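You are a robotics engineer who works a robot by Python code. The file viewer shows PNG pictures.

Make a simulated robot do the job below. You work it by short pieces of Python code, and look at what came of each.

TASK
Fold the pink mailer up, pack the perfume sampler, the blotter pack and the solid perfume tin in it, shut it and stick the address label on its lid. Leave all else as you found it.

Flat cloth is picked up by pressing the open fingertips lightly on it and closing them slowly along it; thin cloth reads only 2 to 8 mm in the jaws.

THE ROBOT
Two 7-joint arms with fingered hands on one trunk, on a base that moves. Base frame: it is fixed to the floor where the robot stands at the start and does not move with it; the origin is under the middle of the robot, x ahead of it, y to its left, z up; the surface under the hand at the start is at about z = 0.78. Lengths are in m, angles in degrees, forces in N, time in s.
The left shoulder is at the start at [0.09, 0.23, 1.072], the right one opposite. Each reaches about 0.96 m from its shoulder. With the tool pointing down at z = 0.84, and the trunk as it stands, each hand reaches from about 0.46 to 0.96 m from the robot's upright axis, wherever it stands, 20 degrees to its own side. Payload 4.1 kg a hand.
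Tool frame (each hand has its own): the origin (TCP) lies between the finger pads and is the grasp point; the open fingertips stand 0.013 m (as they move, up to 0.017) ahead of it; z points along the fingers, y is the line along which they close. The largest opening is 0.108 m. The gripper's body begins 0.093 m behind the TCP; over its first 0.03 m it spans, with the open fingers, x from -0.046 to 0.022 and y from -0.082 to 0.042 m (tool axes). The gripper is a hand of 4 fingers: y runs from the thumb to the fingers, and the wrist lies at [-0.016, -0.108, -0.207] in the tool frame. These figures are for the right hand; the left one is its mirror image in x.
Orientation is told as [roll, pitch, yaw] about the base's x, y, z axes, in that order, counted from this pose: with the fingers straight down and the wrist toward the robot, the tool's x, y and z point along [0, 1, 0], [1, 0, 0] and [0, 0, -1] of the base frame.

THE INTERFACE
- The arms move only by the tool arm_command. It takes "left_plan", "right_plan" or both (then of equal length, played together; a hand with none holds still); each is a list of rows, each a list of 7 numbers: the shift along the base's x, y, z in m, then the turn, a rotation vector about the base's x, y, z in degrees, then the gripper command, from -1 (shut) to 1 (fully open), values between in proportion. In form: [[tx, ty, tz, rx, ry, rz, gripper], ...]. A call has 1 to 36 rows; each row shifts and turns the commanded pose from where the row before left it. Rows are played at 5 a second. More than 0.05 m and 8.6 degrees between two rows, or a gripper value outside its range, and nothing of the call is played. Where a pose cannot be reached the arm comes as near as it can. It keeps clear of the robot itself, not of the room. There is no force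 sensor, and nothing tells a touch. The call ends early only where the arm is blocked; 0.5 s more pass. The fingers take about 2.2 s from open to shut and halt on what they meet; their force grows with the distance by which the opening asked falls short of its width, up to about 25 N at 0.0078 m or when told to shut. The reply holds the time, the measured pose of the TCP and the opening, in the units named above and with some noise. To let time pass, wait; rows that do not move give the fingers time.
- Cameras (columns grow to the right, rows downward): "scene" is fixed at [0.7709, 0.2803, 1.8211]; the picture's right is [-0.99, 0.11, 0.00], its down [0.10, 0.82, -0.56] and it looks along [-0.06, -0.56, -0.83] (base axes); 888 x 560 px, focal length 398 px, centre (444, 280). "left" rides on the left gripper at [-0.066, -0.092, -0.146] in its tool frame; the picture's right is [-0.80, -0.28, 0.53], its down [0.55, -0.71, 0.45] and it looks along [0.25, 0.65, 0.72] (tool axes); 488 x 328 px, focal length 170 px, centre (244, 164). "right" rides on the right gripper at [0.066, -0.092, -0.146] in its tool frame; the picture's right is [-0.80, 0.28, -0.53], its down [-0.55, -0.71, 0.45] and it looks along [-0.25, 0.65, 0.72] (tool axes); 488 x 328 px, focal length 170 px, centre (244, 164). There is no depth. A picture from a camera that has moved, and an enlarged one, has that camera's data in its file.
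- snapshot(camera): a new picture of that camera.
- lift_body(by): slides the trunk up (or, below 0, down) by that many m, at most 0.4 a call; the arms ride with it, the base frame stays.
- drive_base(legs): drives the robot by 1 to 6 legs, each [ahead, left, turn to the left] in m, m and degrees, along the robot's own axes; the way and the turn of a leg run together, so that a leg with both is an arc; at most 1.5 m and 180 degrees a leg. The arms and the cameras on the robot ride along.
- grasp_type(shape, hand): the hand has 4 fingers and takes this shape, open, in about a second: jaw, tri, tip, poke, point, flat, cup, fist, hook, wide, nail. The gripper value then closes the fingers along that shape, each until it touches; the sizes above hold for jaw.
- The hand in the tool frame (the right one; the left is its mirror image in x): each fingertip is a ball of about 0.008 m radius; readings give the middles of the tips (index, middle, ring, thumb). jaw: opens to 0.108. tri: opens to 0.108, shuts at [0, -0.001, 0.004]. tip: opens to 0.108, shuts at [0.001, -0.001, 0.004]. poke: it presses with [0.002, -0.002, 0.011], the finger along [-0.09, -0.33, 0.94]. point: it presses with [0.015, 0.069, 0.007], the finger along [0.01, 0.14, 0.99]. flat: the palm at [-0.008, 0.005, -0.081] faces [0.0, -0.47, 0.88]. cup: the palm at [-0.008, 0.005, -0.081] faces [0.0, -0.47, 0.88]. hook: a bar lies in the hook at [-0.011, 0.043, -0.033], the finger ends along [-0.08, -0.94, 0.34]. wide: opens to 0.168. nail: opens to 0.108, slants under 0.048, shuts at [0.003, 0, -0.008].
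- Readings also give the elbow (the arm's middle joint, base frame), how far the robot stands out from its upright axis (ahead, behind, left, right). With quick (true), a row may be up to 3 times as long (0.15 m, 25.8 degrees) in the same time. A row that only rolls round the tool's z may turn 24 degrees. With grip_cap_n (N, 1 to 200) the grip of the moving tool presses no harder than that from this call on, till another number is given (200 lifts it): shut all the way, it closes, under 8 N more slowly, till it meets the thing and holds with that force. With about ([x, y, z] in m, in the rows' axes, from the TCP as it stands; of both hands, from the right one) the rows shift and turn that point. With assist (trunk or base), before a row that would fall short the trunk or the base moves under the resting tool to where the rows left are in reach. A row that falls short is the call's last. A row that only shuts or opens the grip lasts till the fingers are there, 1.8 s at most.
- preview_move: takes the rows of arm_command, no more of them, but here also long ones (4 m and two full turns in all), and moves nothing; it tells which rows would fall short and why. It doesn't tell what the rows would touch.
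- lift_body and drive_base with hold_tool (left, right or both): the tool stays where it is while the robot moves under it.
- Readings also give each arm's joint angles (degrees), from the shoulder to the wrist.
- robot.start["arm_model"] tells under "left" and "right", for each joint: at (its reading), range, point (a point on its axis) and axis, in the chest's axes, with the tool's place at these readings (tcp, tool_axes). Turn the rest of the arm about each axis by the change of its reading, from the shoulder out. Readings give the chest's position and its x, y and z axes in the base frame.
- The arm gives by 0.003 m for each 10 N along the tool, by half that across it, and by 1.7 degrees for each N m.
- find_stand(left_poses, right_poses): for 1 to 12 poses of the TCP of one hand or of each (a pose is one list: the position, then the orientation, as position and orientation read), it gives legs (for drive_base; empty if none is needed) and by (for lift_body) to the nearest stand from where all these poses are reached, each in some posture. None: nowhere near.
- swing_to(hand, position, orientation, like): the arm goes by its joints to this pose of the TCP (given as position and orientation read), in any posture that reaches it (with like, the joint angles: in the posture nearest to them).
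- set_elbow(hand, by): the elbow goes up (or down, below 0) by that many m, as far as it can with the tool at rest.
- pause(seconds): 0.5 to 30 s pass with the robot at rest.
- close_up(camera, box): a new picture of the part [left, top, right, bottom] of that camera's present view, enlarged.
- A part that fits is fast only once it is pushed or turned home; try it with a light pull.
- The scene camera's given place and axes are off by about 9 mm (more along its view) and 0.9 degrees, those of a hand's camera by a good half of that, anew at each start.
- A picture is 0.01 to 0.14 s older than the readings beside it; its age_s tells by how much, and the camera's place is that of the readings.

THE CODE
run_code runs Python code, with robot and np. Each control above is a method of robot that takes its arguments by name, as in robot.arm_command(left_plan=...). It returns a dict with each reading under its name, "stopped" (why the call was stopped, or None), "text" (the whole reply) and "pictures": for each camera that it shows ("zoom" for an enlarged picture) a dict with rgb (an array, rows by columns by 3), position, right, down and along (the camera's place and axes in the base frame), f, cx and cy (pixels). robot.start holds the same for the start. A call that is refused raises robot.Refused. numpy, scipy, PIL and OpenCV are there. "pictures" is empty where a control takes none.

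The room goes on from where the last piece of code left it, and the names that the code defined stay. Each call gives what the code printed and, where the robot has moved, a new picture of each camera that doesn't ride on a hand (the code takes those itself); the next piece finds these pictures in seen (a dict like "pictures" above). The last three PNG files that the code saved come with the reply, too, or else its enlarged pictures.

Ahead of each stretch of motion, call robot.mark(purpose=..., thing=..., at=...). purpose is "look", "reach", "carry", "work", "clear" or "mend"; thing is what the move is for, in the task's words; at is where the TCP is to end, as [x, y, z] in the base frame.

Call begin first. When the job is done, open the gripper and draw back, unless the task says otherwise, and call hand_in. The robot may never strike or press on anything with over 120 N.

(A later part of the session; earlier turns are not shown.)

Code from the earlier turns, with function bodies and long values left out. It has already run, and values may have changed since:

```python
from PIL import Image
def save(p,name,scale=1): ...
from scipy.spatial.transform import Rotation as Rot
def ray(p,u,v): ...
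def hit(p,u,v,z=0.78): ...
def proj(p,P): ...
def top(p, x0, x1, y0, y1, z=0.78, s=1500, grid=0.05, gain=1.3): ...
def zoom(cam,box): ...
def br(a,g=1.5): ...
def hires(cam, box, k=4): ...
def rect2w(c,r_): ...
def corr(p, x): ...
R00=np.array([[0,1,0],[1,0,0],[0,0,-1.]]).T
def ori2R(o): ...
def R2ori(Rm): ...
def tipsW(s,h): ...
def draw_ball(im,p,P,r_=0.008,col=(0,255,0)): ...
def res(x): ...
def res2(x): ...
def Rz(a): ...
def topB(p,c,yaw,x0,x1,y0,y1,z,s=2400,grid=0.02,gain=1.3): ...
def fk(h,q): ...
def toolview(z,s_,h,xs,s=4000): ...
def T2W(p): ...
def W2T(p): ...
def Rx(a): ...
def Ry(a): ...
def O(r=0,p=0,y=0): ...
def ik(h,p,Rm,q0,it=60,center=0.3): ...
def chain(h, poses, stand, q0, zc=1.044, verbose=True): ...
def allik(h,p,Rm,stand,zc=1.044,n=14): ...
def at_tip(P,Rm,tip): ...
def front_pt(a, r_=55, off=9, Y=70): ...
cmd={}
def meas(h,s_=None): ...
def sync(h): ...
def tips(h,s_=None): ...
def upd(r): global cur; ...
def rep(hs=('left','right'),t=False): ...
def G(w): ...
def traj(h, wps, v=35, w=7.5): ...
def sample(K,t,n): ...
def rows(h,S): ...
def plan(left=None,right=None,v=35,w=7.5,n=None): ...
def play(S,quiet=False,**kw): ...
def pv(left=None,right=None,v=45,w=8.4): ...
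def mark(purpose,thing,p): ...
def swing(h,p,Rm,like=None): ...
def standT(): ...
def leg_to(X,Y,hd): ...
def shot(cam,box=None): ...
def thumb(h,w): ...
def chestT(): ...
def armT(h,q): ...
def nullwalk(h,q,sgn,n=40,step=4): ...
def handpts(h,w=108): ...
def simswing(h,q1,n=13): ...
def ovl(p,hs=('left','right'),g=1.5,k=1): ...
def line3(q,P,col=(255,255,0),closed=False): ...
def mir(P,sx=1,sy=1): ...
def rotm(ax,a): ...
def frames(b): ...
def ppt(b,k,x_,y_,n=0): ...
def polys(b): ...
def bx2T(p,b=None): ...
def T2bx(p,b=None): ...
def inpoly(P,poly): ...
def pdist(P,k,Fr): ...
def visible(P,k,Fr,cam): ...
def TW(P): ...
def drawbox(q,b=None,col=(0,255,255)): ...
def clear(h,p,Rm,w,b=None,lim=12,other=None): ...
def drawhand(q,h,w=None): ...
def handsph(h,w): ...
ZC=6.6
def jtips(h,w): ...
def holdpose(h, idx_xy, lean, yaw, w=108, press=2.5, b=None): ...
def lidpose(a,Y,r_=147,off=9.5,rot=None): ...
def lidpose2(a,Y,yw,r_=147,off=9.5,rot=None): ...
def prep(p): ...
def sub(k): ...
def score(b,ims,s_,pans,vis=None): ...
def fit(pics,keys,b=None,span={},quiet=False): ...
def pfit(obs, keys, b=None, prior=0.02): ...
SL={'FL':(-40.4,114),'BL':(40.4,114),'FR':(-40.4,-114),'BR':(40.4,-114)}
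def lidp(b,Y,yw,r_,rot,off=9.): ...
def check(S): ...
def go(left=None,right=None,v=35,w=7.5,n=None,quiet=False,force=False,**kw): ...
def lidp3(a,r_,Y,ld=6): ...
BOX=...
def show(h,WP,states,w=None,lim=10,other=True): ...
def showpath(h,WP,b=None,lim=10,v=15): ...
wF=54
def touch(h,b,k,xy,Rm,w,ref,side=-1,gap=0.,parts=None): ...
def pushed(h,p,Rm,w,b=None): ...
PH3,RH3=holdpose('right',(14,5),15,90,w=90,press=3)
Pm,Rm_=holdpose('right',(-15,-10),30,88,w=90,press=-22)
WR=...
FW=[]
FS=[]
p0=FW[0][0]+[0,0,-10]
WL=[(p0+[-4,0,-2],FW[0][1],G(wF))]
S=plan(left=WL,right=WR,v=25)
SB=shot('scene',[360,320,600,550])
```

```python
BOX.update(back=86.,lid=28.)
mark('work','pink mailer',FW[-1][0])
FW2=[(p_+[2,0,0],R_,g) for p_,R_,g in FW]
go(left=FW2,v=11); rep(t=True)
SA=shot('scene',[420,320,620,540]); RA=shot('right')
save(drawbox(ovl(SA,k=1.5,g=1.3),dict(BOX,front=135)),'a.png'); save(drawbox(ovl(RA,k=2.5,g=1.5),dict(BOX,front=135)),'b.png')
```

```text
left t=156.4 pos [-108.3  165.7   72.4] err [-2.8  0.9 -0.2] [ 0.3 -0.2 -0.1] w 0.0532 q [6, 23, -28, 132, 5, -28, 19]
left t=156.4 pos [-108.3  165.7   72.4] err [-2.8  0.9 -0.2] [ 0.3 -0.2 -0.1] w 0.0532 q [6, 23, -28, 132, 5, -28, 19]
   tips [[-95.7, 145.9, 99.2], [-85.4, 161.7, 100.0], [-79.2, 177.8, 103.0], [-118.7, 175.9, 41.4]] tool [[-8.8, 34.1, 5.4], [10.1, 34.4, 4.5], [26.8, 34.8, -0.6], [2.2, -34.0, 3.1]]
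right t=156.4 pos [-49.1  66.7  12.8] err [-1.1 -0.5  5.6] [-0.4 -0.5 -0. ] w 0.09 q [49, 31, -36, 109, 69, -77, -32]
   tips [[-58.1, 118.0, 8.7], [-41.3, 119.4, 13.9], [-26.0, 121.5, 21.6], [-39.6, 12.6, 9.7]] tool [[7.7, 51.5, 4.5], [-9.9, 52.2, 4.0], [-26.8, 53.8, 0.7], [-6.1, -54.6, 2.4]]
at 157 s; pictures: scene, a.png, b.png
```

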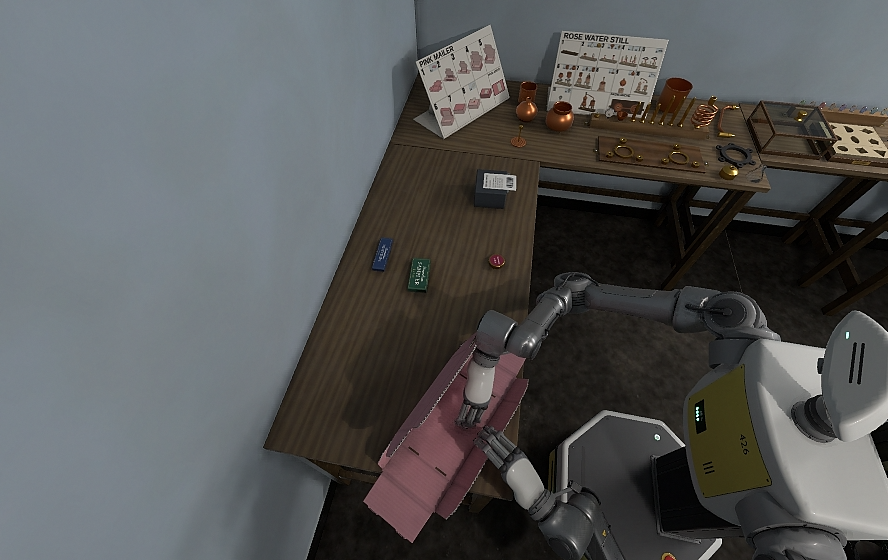

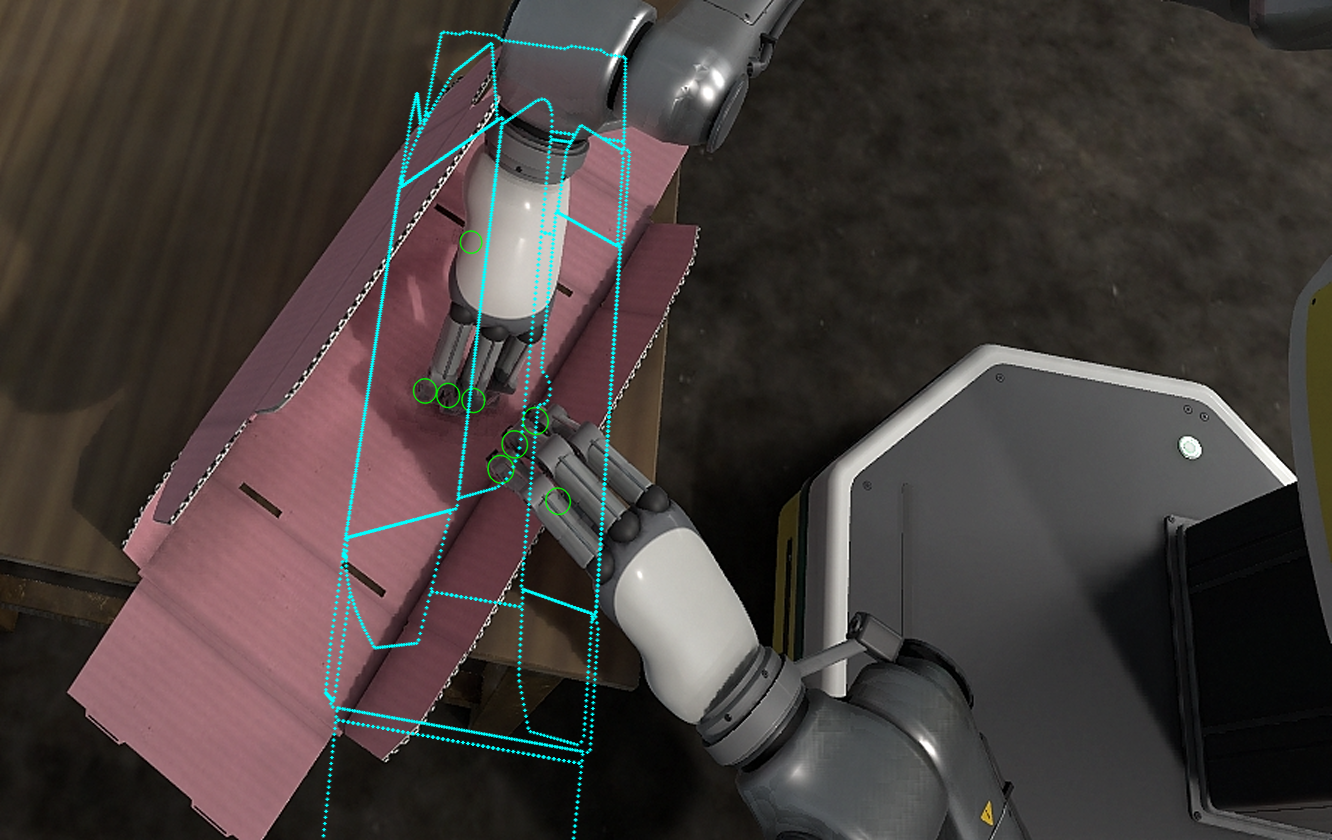

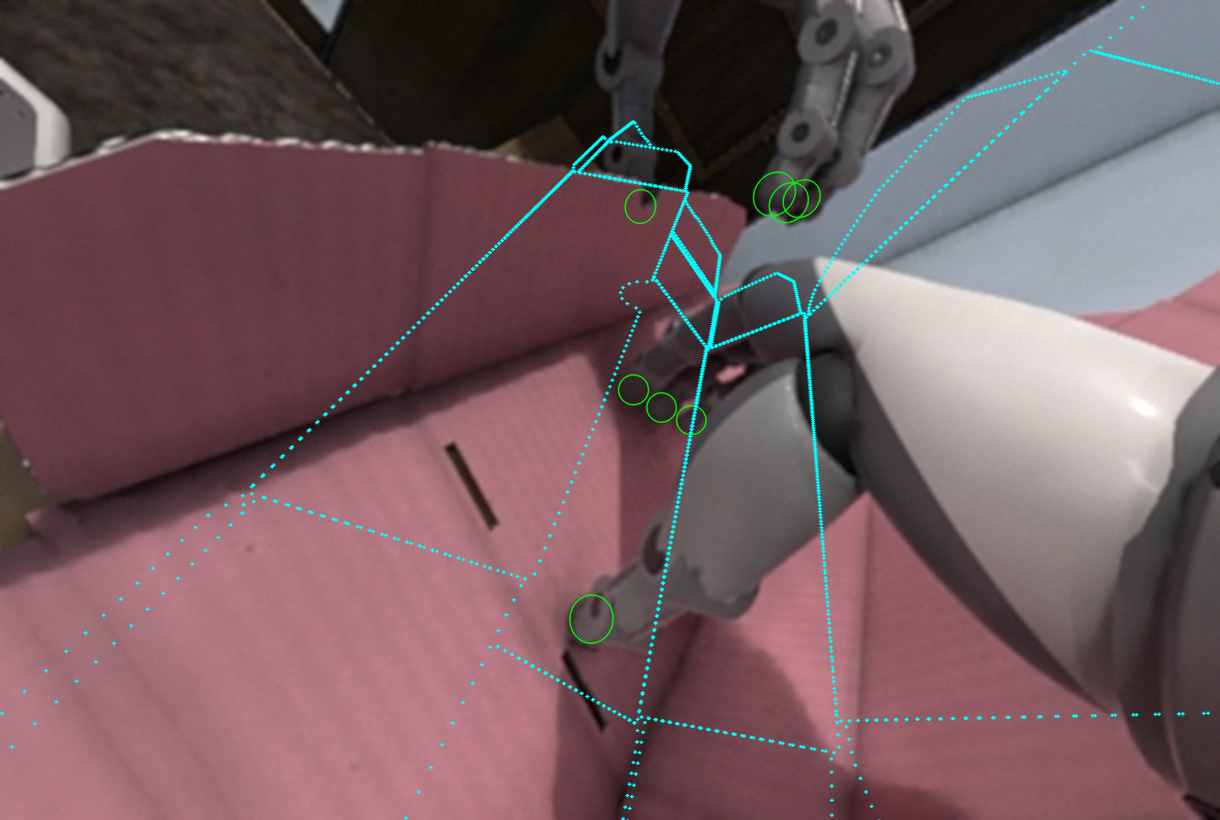

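```python
q=ovl(SA,k=1.5); q2=ovl(RA,k=2.5)
bA=pfit([(q,'base',SL['BL'],(260,501)),(q,'base',SL['FL'],(364,579)),(q,'earFL',(-129.2,189.5),(386,760)),(q,'earFR',(-129.2,-189.5),(696,227)),(q,'innerL',(70.4,267.3),(68,692)),(q,'wingL',(268.2,171.2),(171,523)),(q,'lid',(297,110),(257,413)),(q,'earBL',(129.2,189.5),(124,547)),
  (q2,'base',SL['FR'],(471,485)),(q2,'front',(-147,-118),(430,144)),(q2,'earFR',(-142,-164.5),(160,134))],['x','y','yaw','front','back','lid'],dict(BOX,yaw=-26,x=-20,y=100,front=65))
print(T2bx(tips('right'),bA).round(1),T2bx(tips('left'),bA).round(1)); print(clear('left',*meas('left'),wF,bA),'|',clear('right',*meas('right'),90,bA))
save(drawbox(ovl(shot('scene',[340,300,600,550]),k=1.8,g=1.3),bA),'a.png'); save(drawbox(ovl(shot('left'),k=2.5,g=1.5),bA),'b.png')
a=shot('right',[200,230,290,290]); b=shot('right',[225,115,315,175])
Image.fromarray(br(np.hstack([a['rgb'],b['rgb']]),2.5)).resize((1952,656),Image.LANCZOS).save('c.png')
```

```text
{'x': -17.1, 'y': 115.2, 'yaw': -23.8, 'front': 56.2, 'back': 82.7, 'lid': 27.9} res mm [1.1 0.1 3.6 1.8 0.4 0.8 5.5 1.7 2.2 1.3 2.8]
[[ -38.7  -14.     8.7]
 [ -23.9   -6.    13.9]
 [ -10.7    2.1   21.6]
 [  20.7 -103.     9.7]] [[ -84.3   -3.6   99.2]
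 [ -81.2   15.1  100. ]
 [ -82.1   32.3  103. ]
 [-117.4   14.6   41.4]]
thumb/front 3 | index/base 2, wrist/lid 4, wrist/tuck 9, wrist/wingR -19, index/TABLE 4
at 157 s; pictures: a.png, b.png, c.png
```

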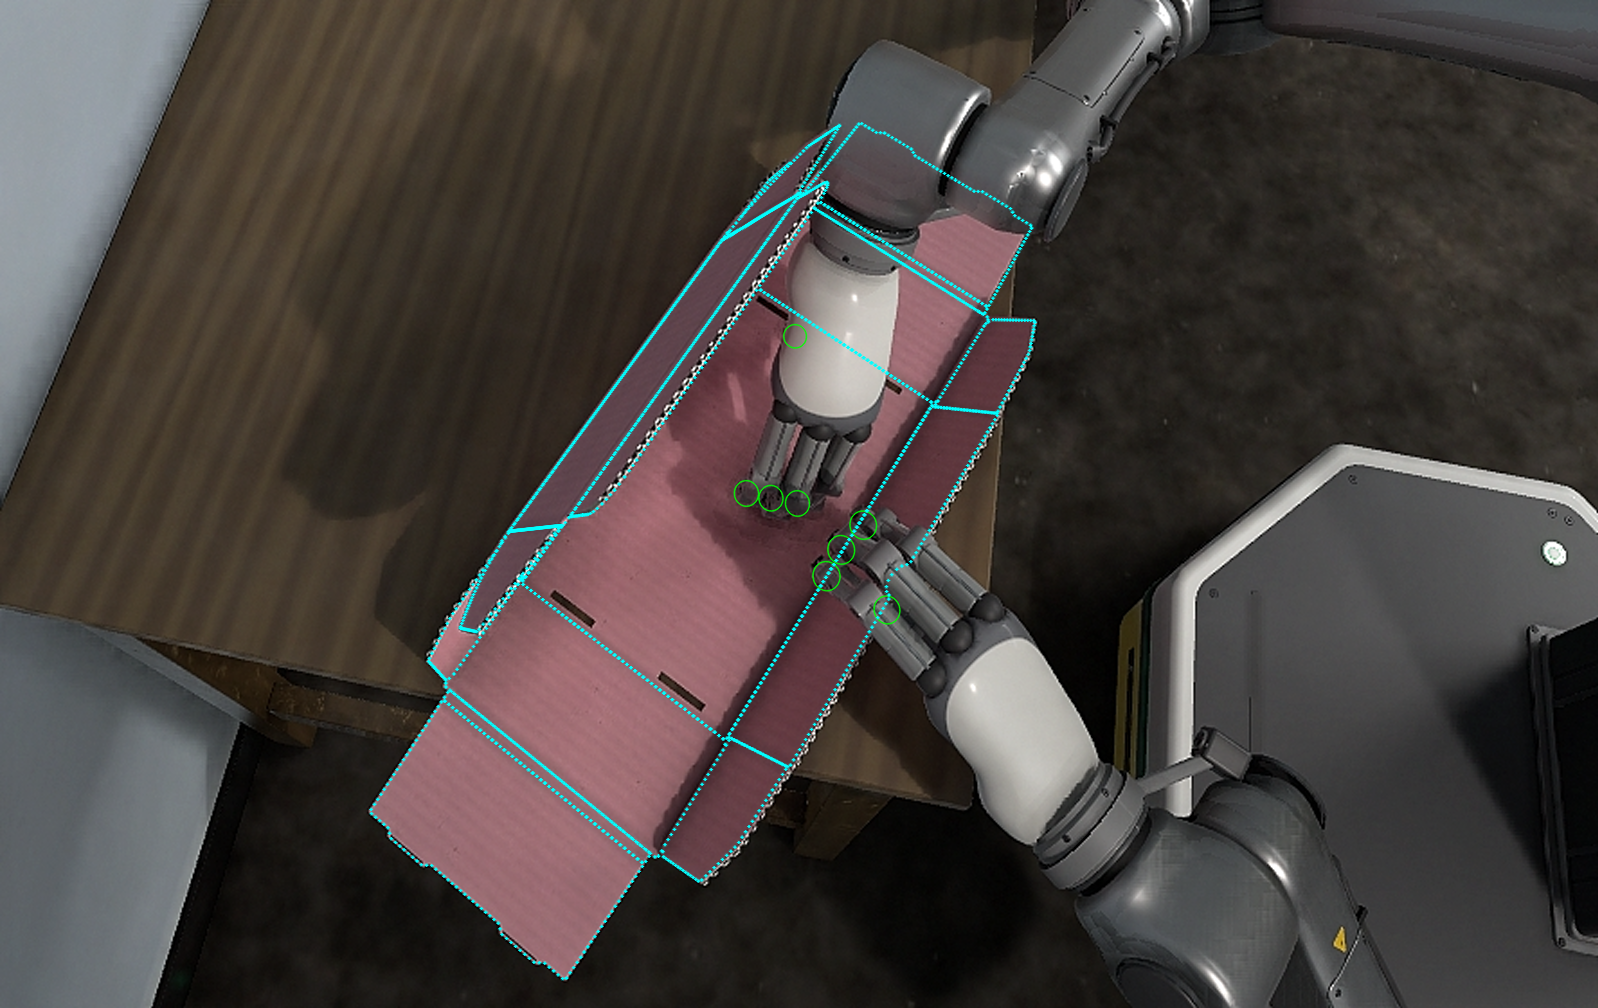

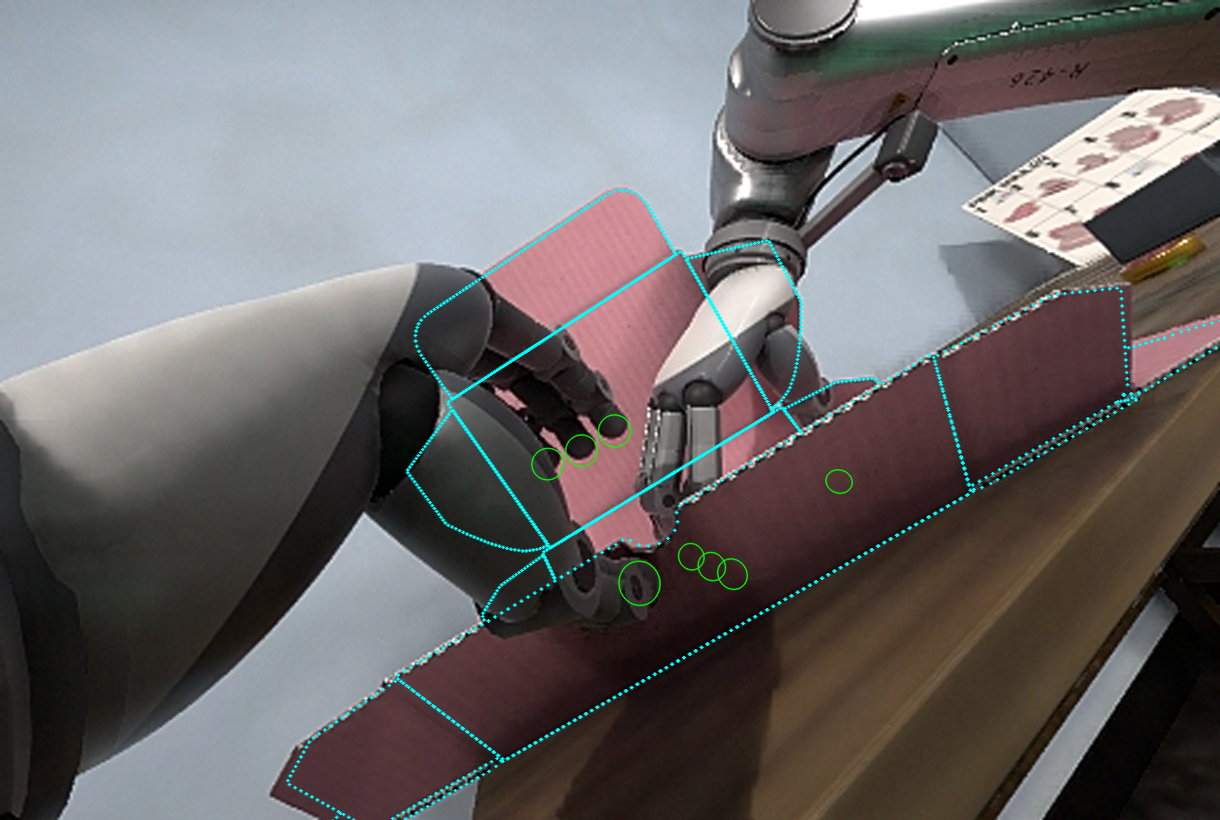

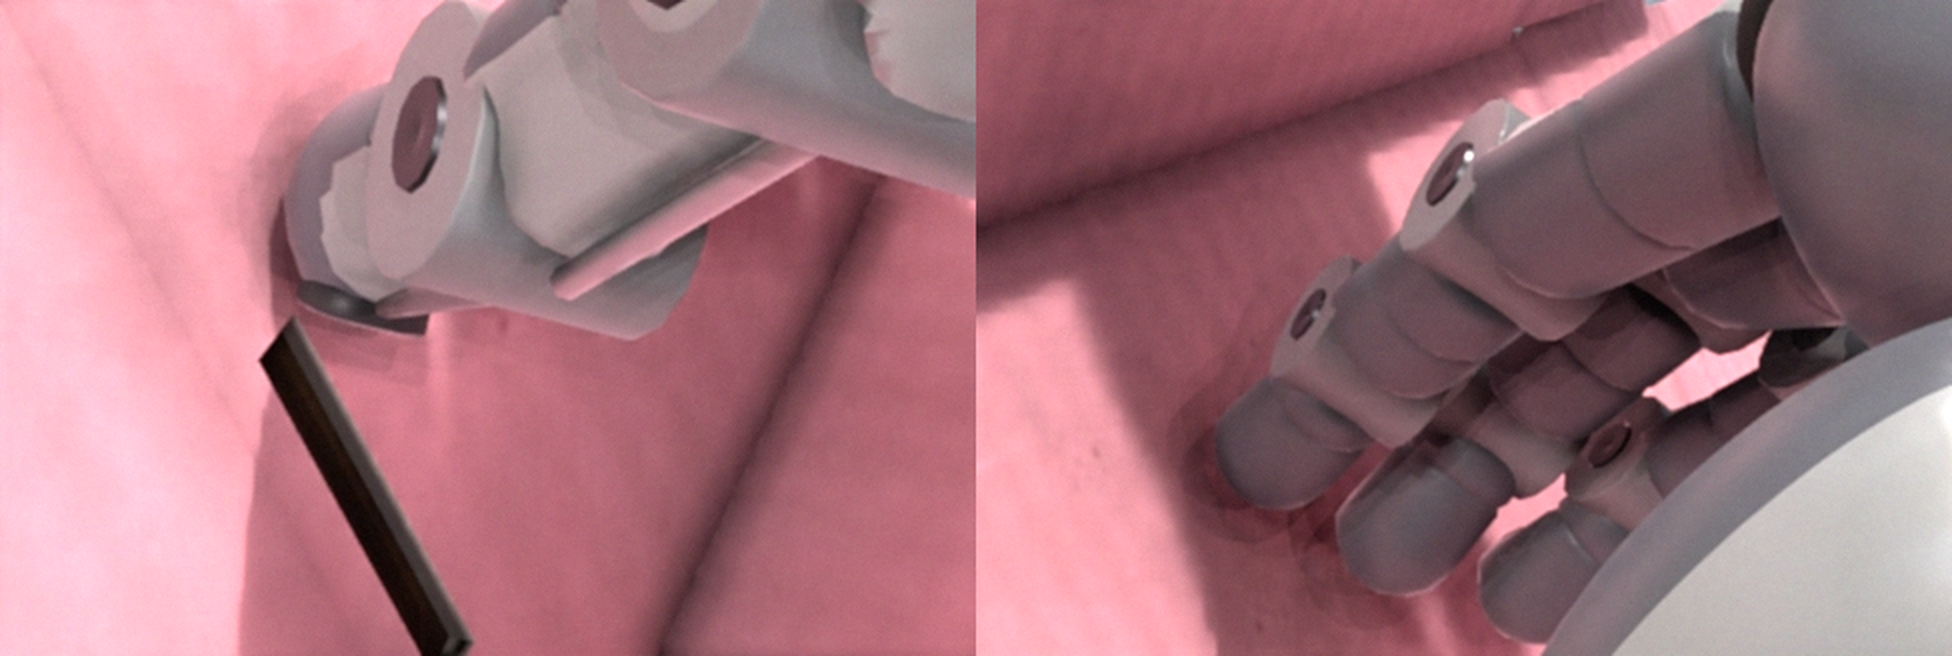

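```python
BOX=dict(bA)
def holdpose(h,idx_xy,lean,yaw,w=108,press=2.5,b=None,bias=2.):
    b=b or BOX; t=jtips(h,w); sg=1 if h=='right' else -1; best=None
    for p_ in np.arange(-15,15,0.1):
        Rm=Rz(yaw+b['yaw'])@Rx(-lean*sg)@Ry(p_)@R00; zz=(t@Rm.T)[:,2]; e=abs(zz[:3].min()+bias-zz[3])
        if best is None or e<best[0]: best=(e,Rm,zz)
    _,Rm,zz=best; P=bx2T([*idx_xy,0])-Rm@t[0]; P[2]=ZC-press-(zz[:3].min()+zz[3])/2
    return P,Rm
PH4,RH4=holdpose('right',(17,19),6,90,w=108,press=3.5); print(T2bx(PH4+jtips('right',108)@RH4.T).round(1))
pv(right=[(PH4,RH4,1.)])
mark('mend','pink mailer',PH4)
go(right=[((PH4+cmd['right'][0])/2+[0,0,2],Rot.from_rotvec(0.5*Rot.from_matrix(RH4@cmd['right'][1].T).as_rotvec()).as_matrix()@cmd['right'][1],1.),(PH4,RH4,1.)],w=4); rep(t=True)
SB=shot('scene',[340,300,600,550])
save(drawbox(ovl(SB,k=1.8,g=1.3),BOX),'a.png')
a=shot('right',[200,230,290,290]); b=shot('right',[225,115,315,175])
Image.fromarray(br(np.hstack([a['rgb'],b['rgb']]),2.5)).resize((1952,656),Image.LANCZOS).save('c.png')
```

```text
[[  17.    19.     2.1]
 [  35.8   20.5    4.6]
 [  53.4   20.5    9.5]
 [  32.9 -102.     4.1]]
4 rows: every row is in reach
right fingertips at the last pose, as now bent (base frame): [[0.74, 0.011, 0.785], [0.753, -0.001, 0.787], [0.767, -0.01, 0.793], [0.679, -0.077, 0.786]]
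right t=158.6 pos [-12.8  66.6  10.8] err [-2.4 -0.2  4.4] [ 0.8 -0.2  0.3] w 0.1043 q [51, 27, -36, 103, 57, -80, -6]
left t=158.6 pos [-108.1  164.7   72.9] err [-2.5 -0.2  0.3] [ 0.2 -0.4  0. ] w 0.0533 q [6, 23, -28, 132, 5, -27, 19]
   tips [[-95.5, 144.9, 99.7], [-85.2, 160.7, 100.6], [-79.1, 176.8, 103.6], [-118.7, 175.1, 41.2]] tool [[-8.8, 34.1, 5.4], [10.1, 34.4, 4.5], [26.8, 34.8, -0.6], [2.3, -34.8, 3.0]]
right t=158.6 pos [-12.8  66.6  10.8] err [-2.4 -0.2  4.4] [ 0.8 -0.2  0.3] w 0.1043 q [51, 27, -36, 103, 57, -80, -6]
   tips [[4.2, 126.9, 7.2], [20.9, 121.1, 10.3], [37.4, 112.3, 15.2], [-29.8, 7.1, 8.6]] tool [[8.8, 61.9, 4.2], [-9.0, 63.3, 3.0], [-28.1, 61.9, 0.0], [-7.9, -61.4, 1.5]]
at 159 s; pictures: scene, a.png, c.png
```

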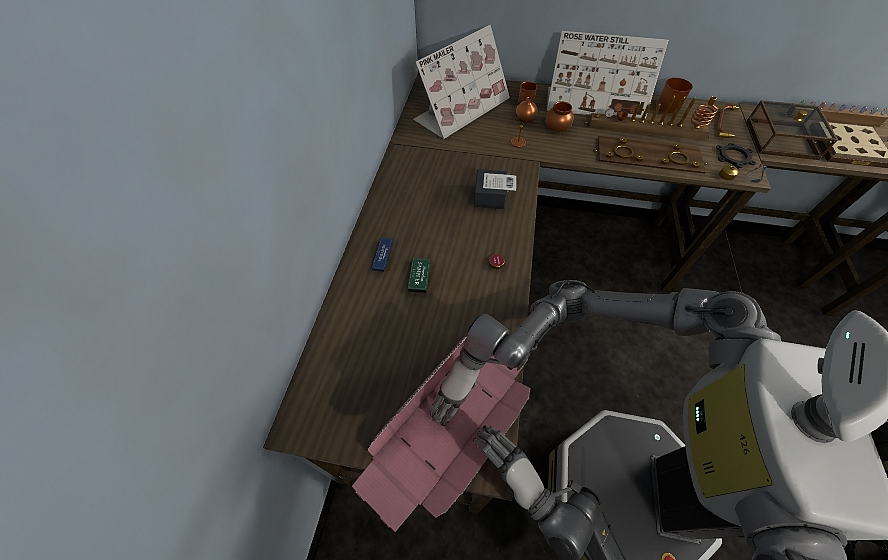

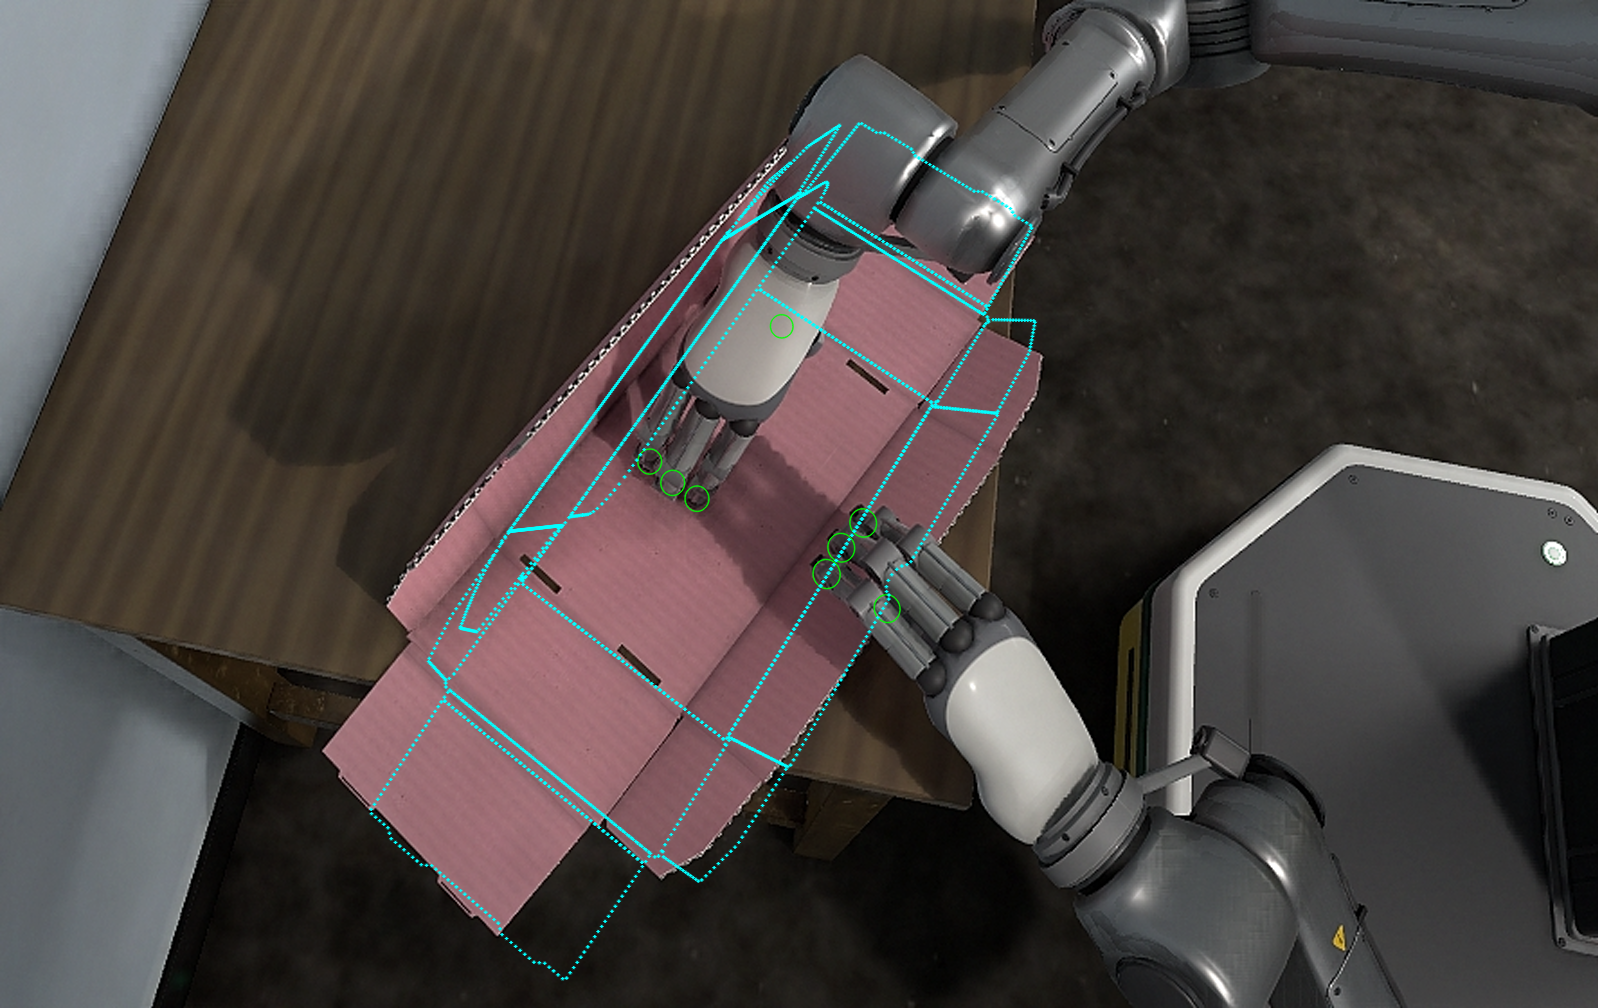

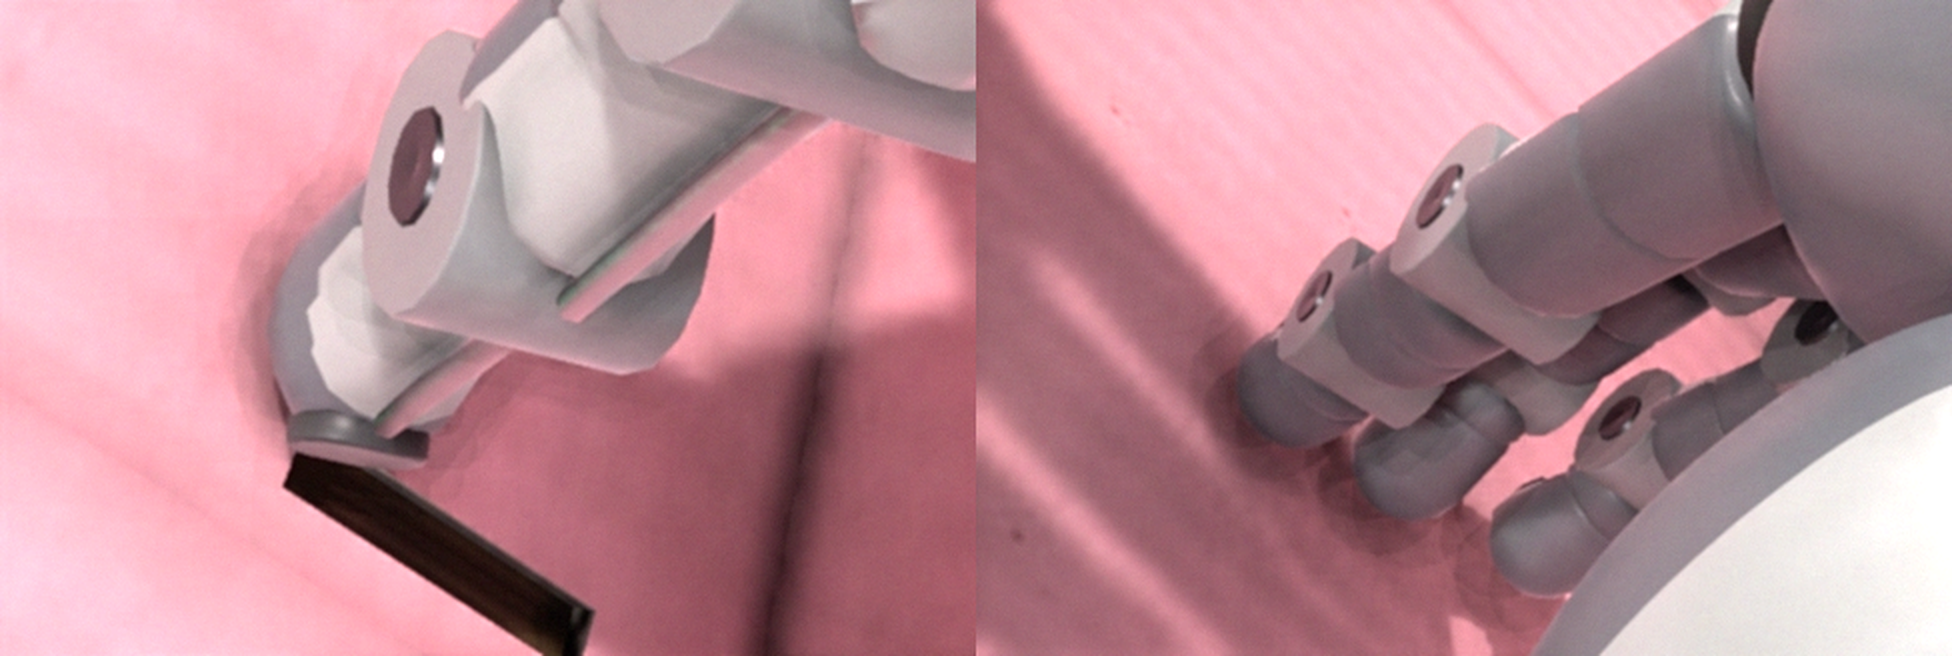

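```python
q=ovl(SB,k=1.8)
BOX=pfit([(q,'base',SL['BL'],(540,574)),(q,'base',SL['FL'],(639,665)),(q,'base',SL['FR'],(867,377)),(q,'earFL',(-129.2,189.5),(662,878)),(q,'earFR',(-129.2,-189.5),(1042,356)),(q,'innerL',(70.4,267.3),(323,751)),(q,'innerL',(-70.4,267.3),(498,935)),(q,'earBL',(129.2,189.5),(388,604))],['x','y','yaw','front','back'],dict(BOX,yaw=-30,front=35,back=72,lid=20))
BOX['lid']=19.
print(T2bx(tips('right')).round(1),T2bx(tips('left')).round(1))
FW=[];FS=[]
for a,r_,Y,pit,yw in[(36,56,0,-60,-8),(60,55,-5,-66,-8),(90,54,-8,-72,-8),(115,54,-8,-76,-8),(137,54,-8,-78,-8)]:
    b=dict(BOX,front=a); Rm=O(0,pit,yw+BOX['yaw']); FW.append((touch('left',b,'front',(-76-r_,Y),Rm,wF,thumb('left',wF),parts=['thumb']),Rm,G(wF))); FS.append(b)
for wp,b in zip(FW,FS): print(np.round(wp[0]),clear('left',wp[0],wp[1],wF,b,15,other=(*meas('right'),106)))
print(clear('right',*meas('right'),106,FS[-1],15),meas('left')[0])
pv(left=FW)
save(drawbox(ovl(SB,k=1.8,g=1.3),BOX),'a.png')
```

```text
{'x': 0.2, 'y': 106.7, 'yaw': -28.8, 'front': 27.8, 'back': 79.0} res mm [0.7 0.4 0.4 0.6 0.6 0.5 0.2 1. ]
[[  -6.2   19.6    7.2]
 [  11.2   22.6   10.3]
 [  29.9   22.8   15.2]
 [  21.8 -101.7    8.6]] [[-102.2  -12.7   99.7]
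 [-100.9    6.1  100.6]
 [-103.3   23.2  103.6]
 [-137.1    2.6   41.2]]
[-100.  156.   56.] thumb/front 0
[-92. 146.  74.] thumb/front -0
[-73. 133.  86.] thumb/front 0, index/OTHER palm 27
[-55. 123.  86.] thumb/front -0, wrist/TABLE -3, index/OTHER palm 8
[-39. 115.  76.] thumb/front 0, wrist/TABLE -26, index/OTHER palm -9
thumb/base 0, index/front 6, wrist/lid 7, wrist/tuck 11, wrist/wingR 1, thumb/sideR 13, thumb/TABLE 2 [-108.09101425  164.65765899   72.9       ]
3 rows: every row is in reach
left fingertips at the last pose, as now bent (base frame): [[0.697, 0.007, 0.892], [0.712, 0.019, 0.893], [0.724, 0.032, 0.894], [0.698, 0.027, 0.825]]
at 159 s; pictures: scene, a.png
```

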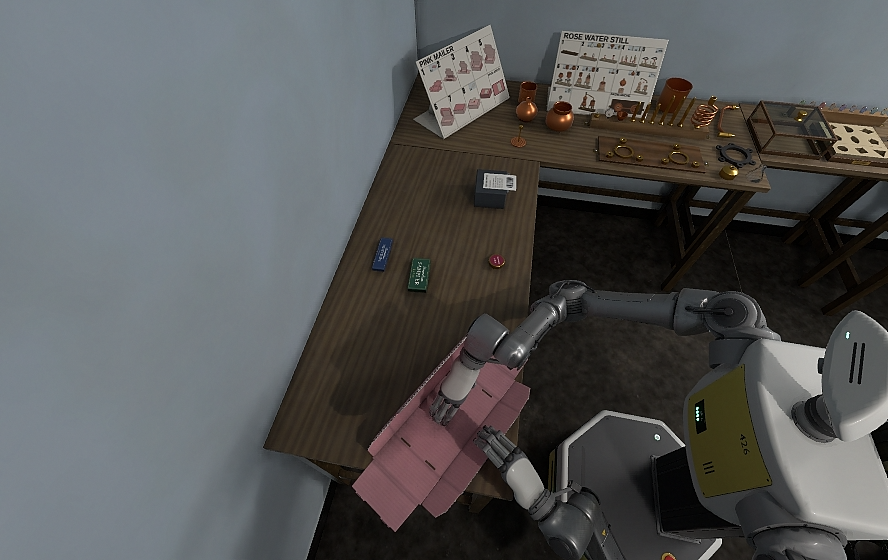

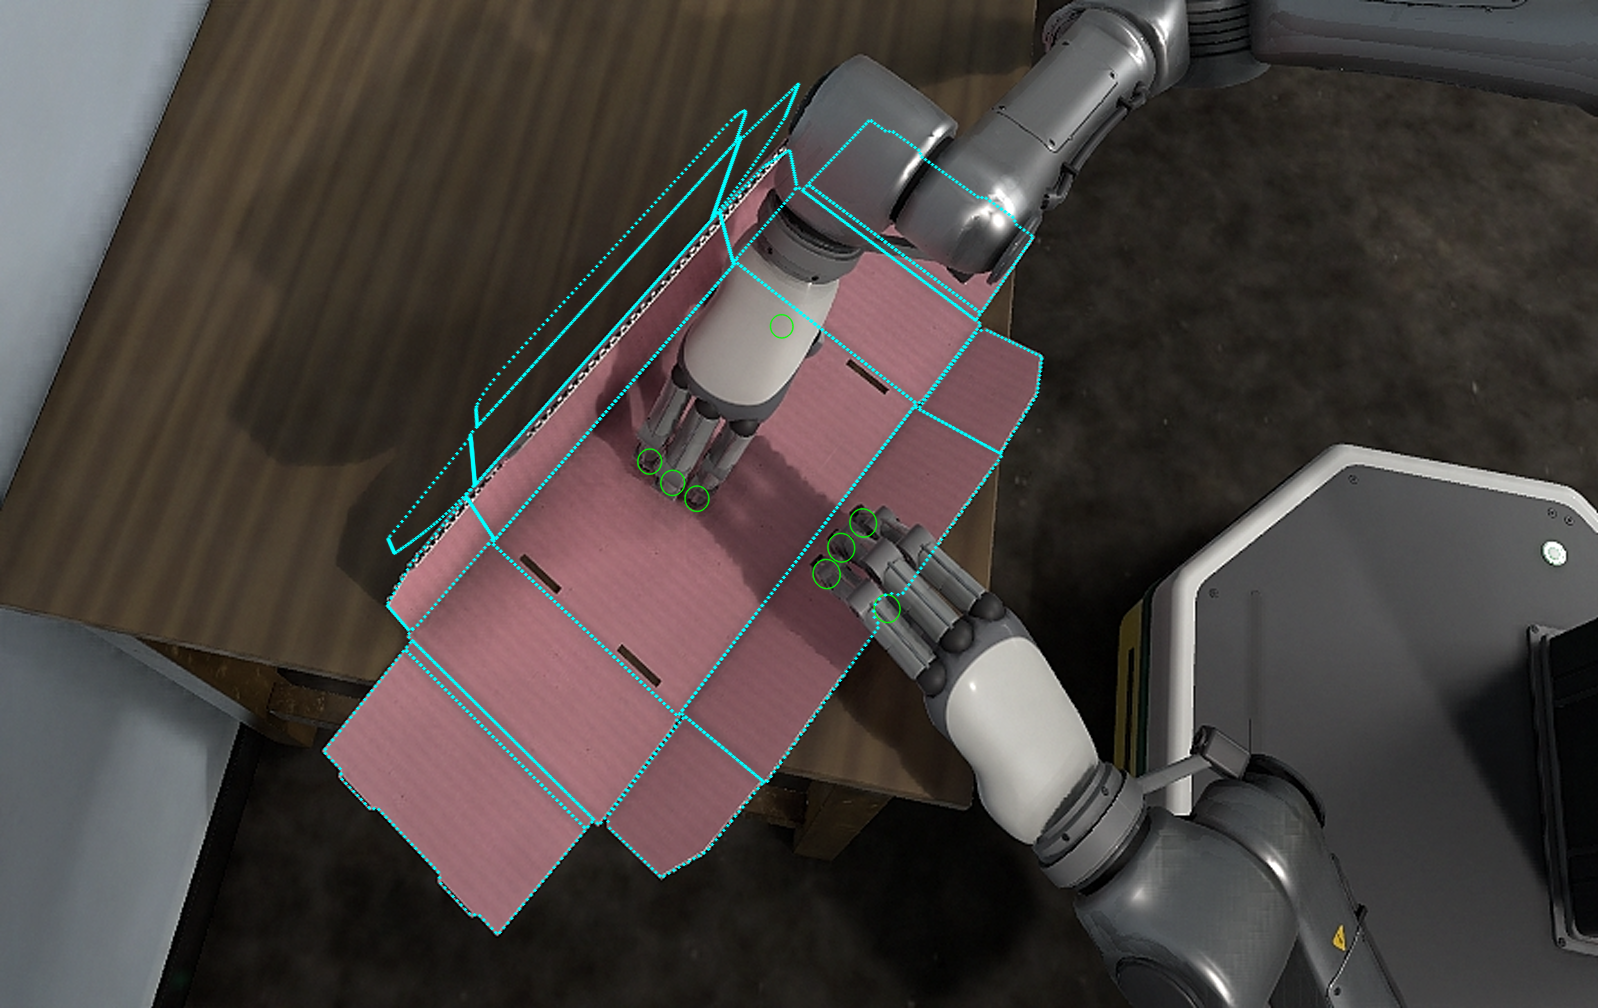

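```python
BOX.update(back=80.,lid=10.)
save(drawbox(ovl(shot('left',[180,130,400,300]),k=3,g=1.8),BOX),'b.png')
for Y in(-60,-35,25):
  for wv in(16,30):
    for pit in(-55,-65):
        b=dict(BOX,front=137); Rm=O(0,pit,-8+BOX['yaw']); p=touch('left',b,'front',(-76-52,Y),Rm,wv,thumb('left',wv),parts=['thumb'])
        print(Y,wv,pit,clear('left',p,Rm,wv,b,15,other=(*meas('right'),106)))
```

```text
-60 16 -55 thumb/front 0, ring/OTHER palm 8
-60 16 -65 thumb/front -0, wrist/TABLE 13, ring/OTHER index 12
-60 30 -55 thumb/front 0, ring/OTHER palm -2
-60 30 -65 thumb/front 0, ring/OTHER palm 3
-35 16 -55 thumb/front 0, ring/OTHER index -5
-35 16 -65 thumb/front 0, wrist/TABLE 7, ring/OTHER index -1
-35 30 -55 thumb/front 0, ring/OTHER index -15
-35 30 -65 thumb/front -0, wrist/TABLE 12, ring/OTHER index -8
25 16 -55 thumb/front -0, index/OTHER index 5
25 16 -65 thumb/front -0, wrist/TABLE 2, index/OTHER index 9
25 30 -55 thumb/front 0, index/OTHER index 3
25 30 -65 thumb/front -0, wrist/TABLE 7, index/OTHER index 7
at 159 s; pictures: b.png
```

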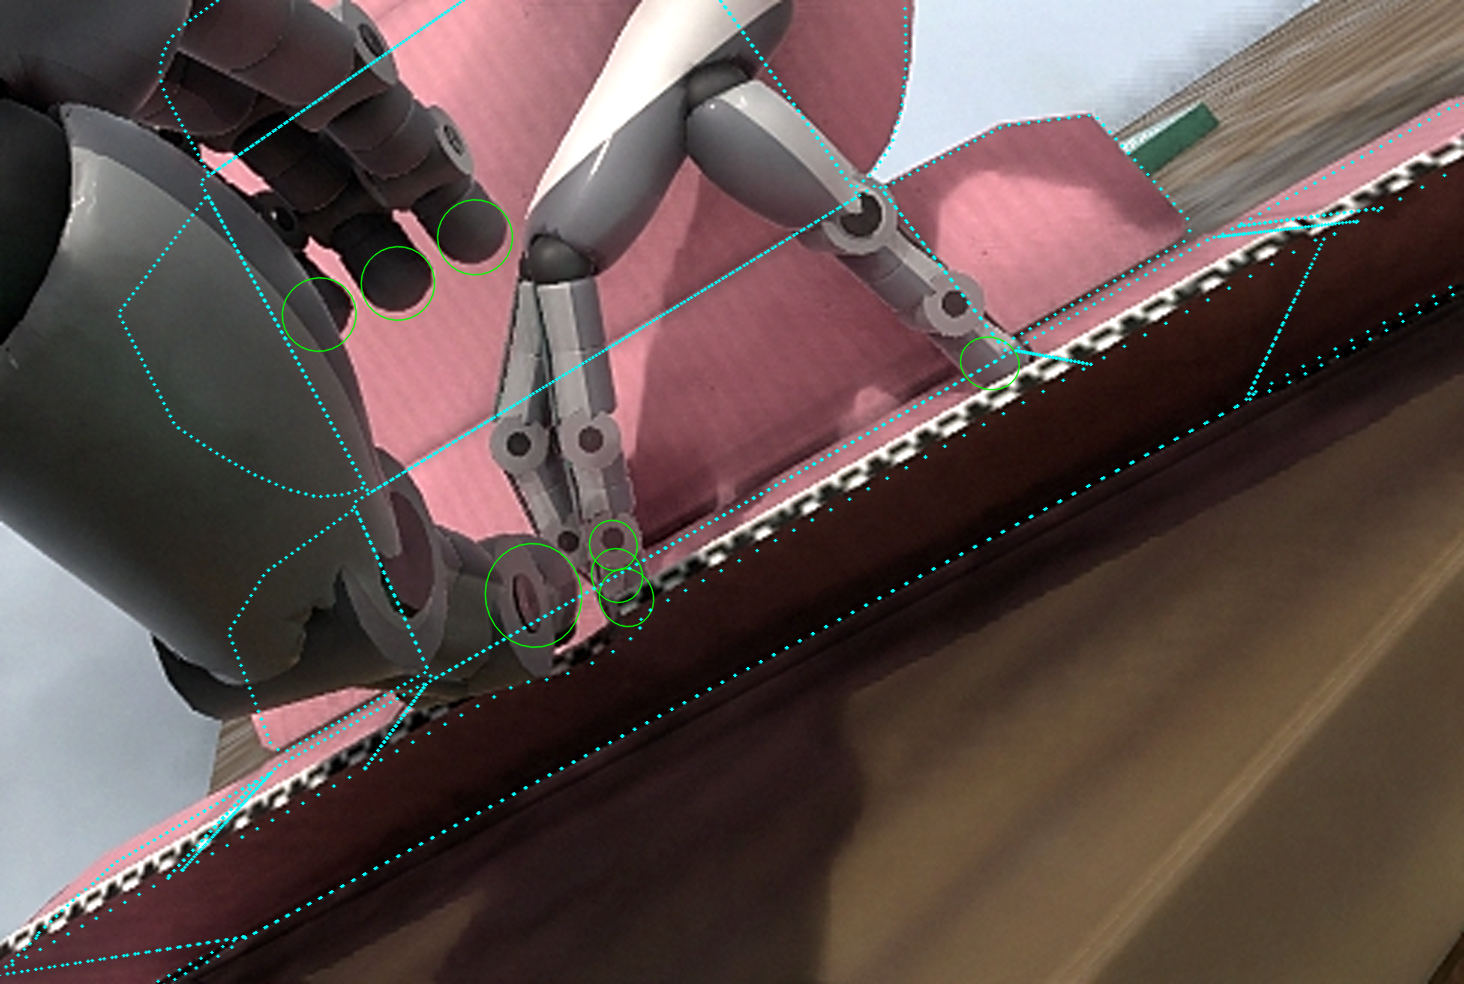

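```python
BOX['front']=30.
FW=[];FS=[]
for a,r_,Y,pit,wv in[(30,58,-58,-58,54),(45,56,-58,-60,50),(65,54,-58,-62,38),(90,53,-60,-62,22),(115,52,-60,-62,16),(137,52,-60,-62,16)]:
    b=dict(BOX,front=a); Rm=O(0,pit,-8+BOX['yaw']); FW.append((touch('left',b,'front',(-76-r_,Y),Rm,wv,thumb('left',wv),parts=['thumb']),Rm,G(wv))); FS.append(b)
for wp,b in zip(FW,FS): print(np.round(wp[0]),clear('left',wp[0],wp[1],54*(wp[2]+1),b,15,other=(*meas('right'),106)))
ex=Rz(BOX['yaw'])[:,0]; ey=Rz(BOX['yaw'])[:,1]; ez=np.array([0,0,1.])
pA=FW[0][0]-ez*4
APP=[(cmd['left'][0]-ex*26-ey*8,None,None),(pA-ex*32+ey*12+ez*2,FW[0][1],None),(pA-ex*3,FW[0][1],None)]
showpath('left',APP,v=8); pv(left=APP+FW)
```

```text
[-131.  106.   51.] thumb/front 0, thumb/TABLE 14
[-125.  104.   62.] thumb/front 0
[-114.  100.   69.] thumb/front -0
[-98.  90.  70.] thumb/front -0, ring/OTHER palm 33
[-79.  81.  65.] thumb/front 0, ring/OTHER index 20
[-63.  72.  56.] thumb/front 0, ring/OTHER index 11
0 [-113.  166.   73.] thumb/front 4
1 [-121.  168.   73.] thumb/front 9
12 [-138.  114.   47.] thumb/front 8
13 [-134.  108.   47.] thumb/front 5
6 rows: every row is in reach
left fingertips at the last pose, as now bent (base frame): [[0.666, -0.033, 0.867], [0.681, -0.022, 0.868], [0.693, -0.009, 0.87], [0.656, 0.002, 0.807]]
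at 159 s; pictures: scene
```

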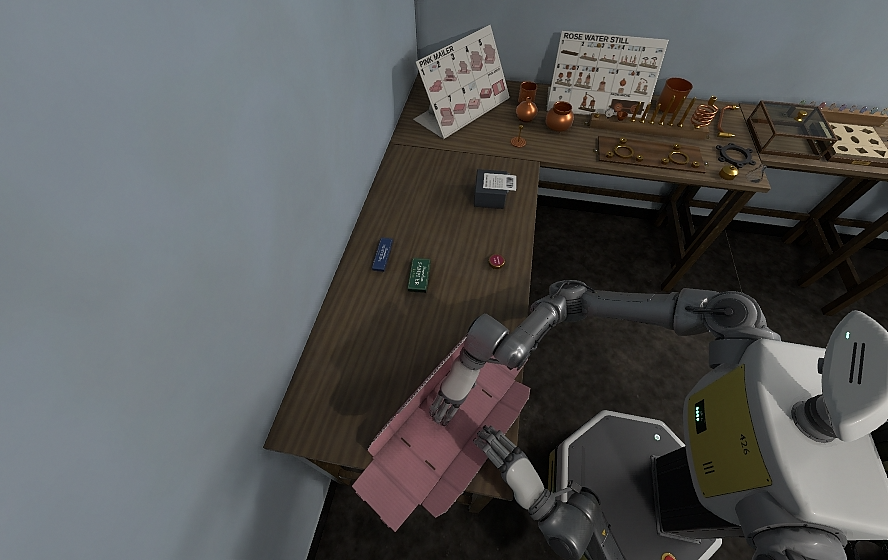

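```python
mark('mend','pink mailer',pA)
go(left=APP,v=18)
mark('work','pink mailer',FW[-1][0])
go(left=FW[1:4],v=8); rep(t=True)
SA=shot('scene',[340,300,600,550])
save(drawbox(ovl(SA,k=1.8,g=1.3),dict(BOX,front=90)),'a.png')
```

```text
left t=160.5 pos [-137.6  109.    48.6] err [-4.   1.2  1.7] [-0.1 -0.  -0.3] w 0.0537 q [4, 16, -35, 131, -1, -30, 16]
left t=162.3 pos [-100.9   90.    69. ] err [-2.8 -0.5 -0.9] [ 0.  -0.1 -0.3] w 0.0386 q [9, 13, -33, 126, 0, -27, 16]
left t=162.3 pos [-100.9   90.    69. ] err [-2.8 -0.5 -0.9] [ 0.  -0.1 -0.3] w 0.0386 q [9, 13, -33, 126, 0, -27, 16]
   tips [[-95.4, 74.5, 87.9], [-82.7, 88.8, 90.5], [-76.5, 105.1, 89.6], [-108.0, 96.3, 45.2]] tool [[-9.0, 23.1, 3.3], [10.1, 26.1, 3.4], [26.8, 23.0, -0.4], [0.7, -25.4, 2.8]]
right t=162.3 pos [-10.   66.4   9.9] err [ 0.4 -0.5  3.5] [ 0.6 -0.5 -0.3] w 0.102 q [51, 27, -37, 103, 56, -80, -6]
   tips [[6.9, 125.8, 6.4], [25.7, 118.3, 8.0], [40.7, 111.5, 14.3], [-27.6, 9.4, 7.6]] tool [[9.2, 61.0, 3.9], [-11.1, 61.9, 4.5], [-28.1, 61.9, 0.0], [-6.9, -59.3, 1.7]]
at 163 s; pictures: scene, a.png
```

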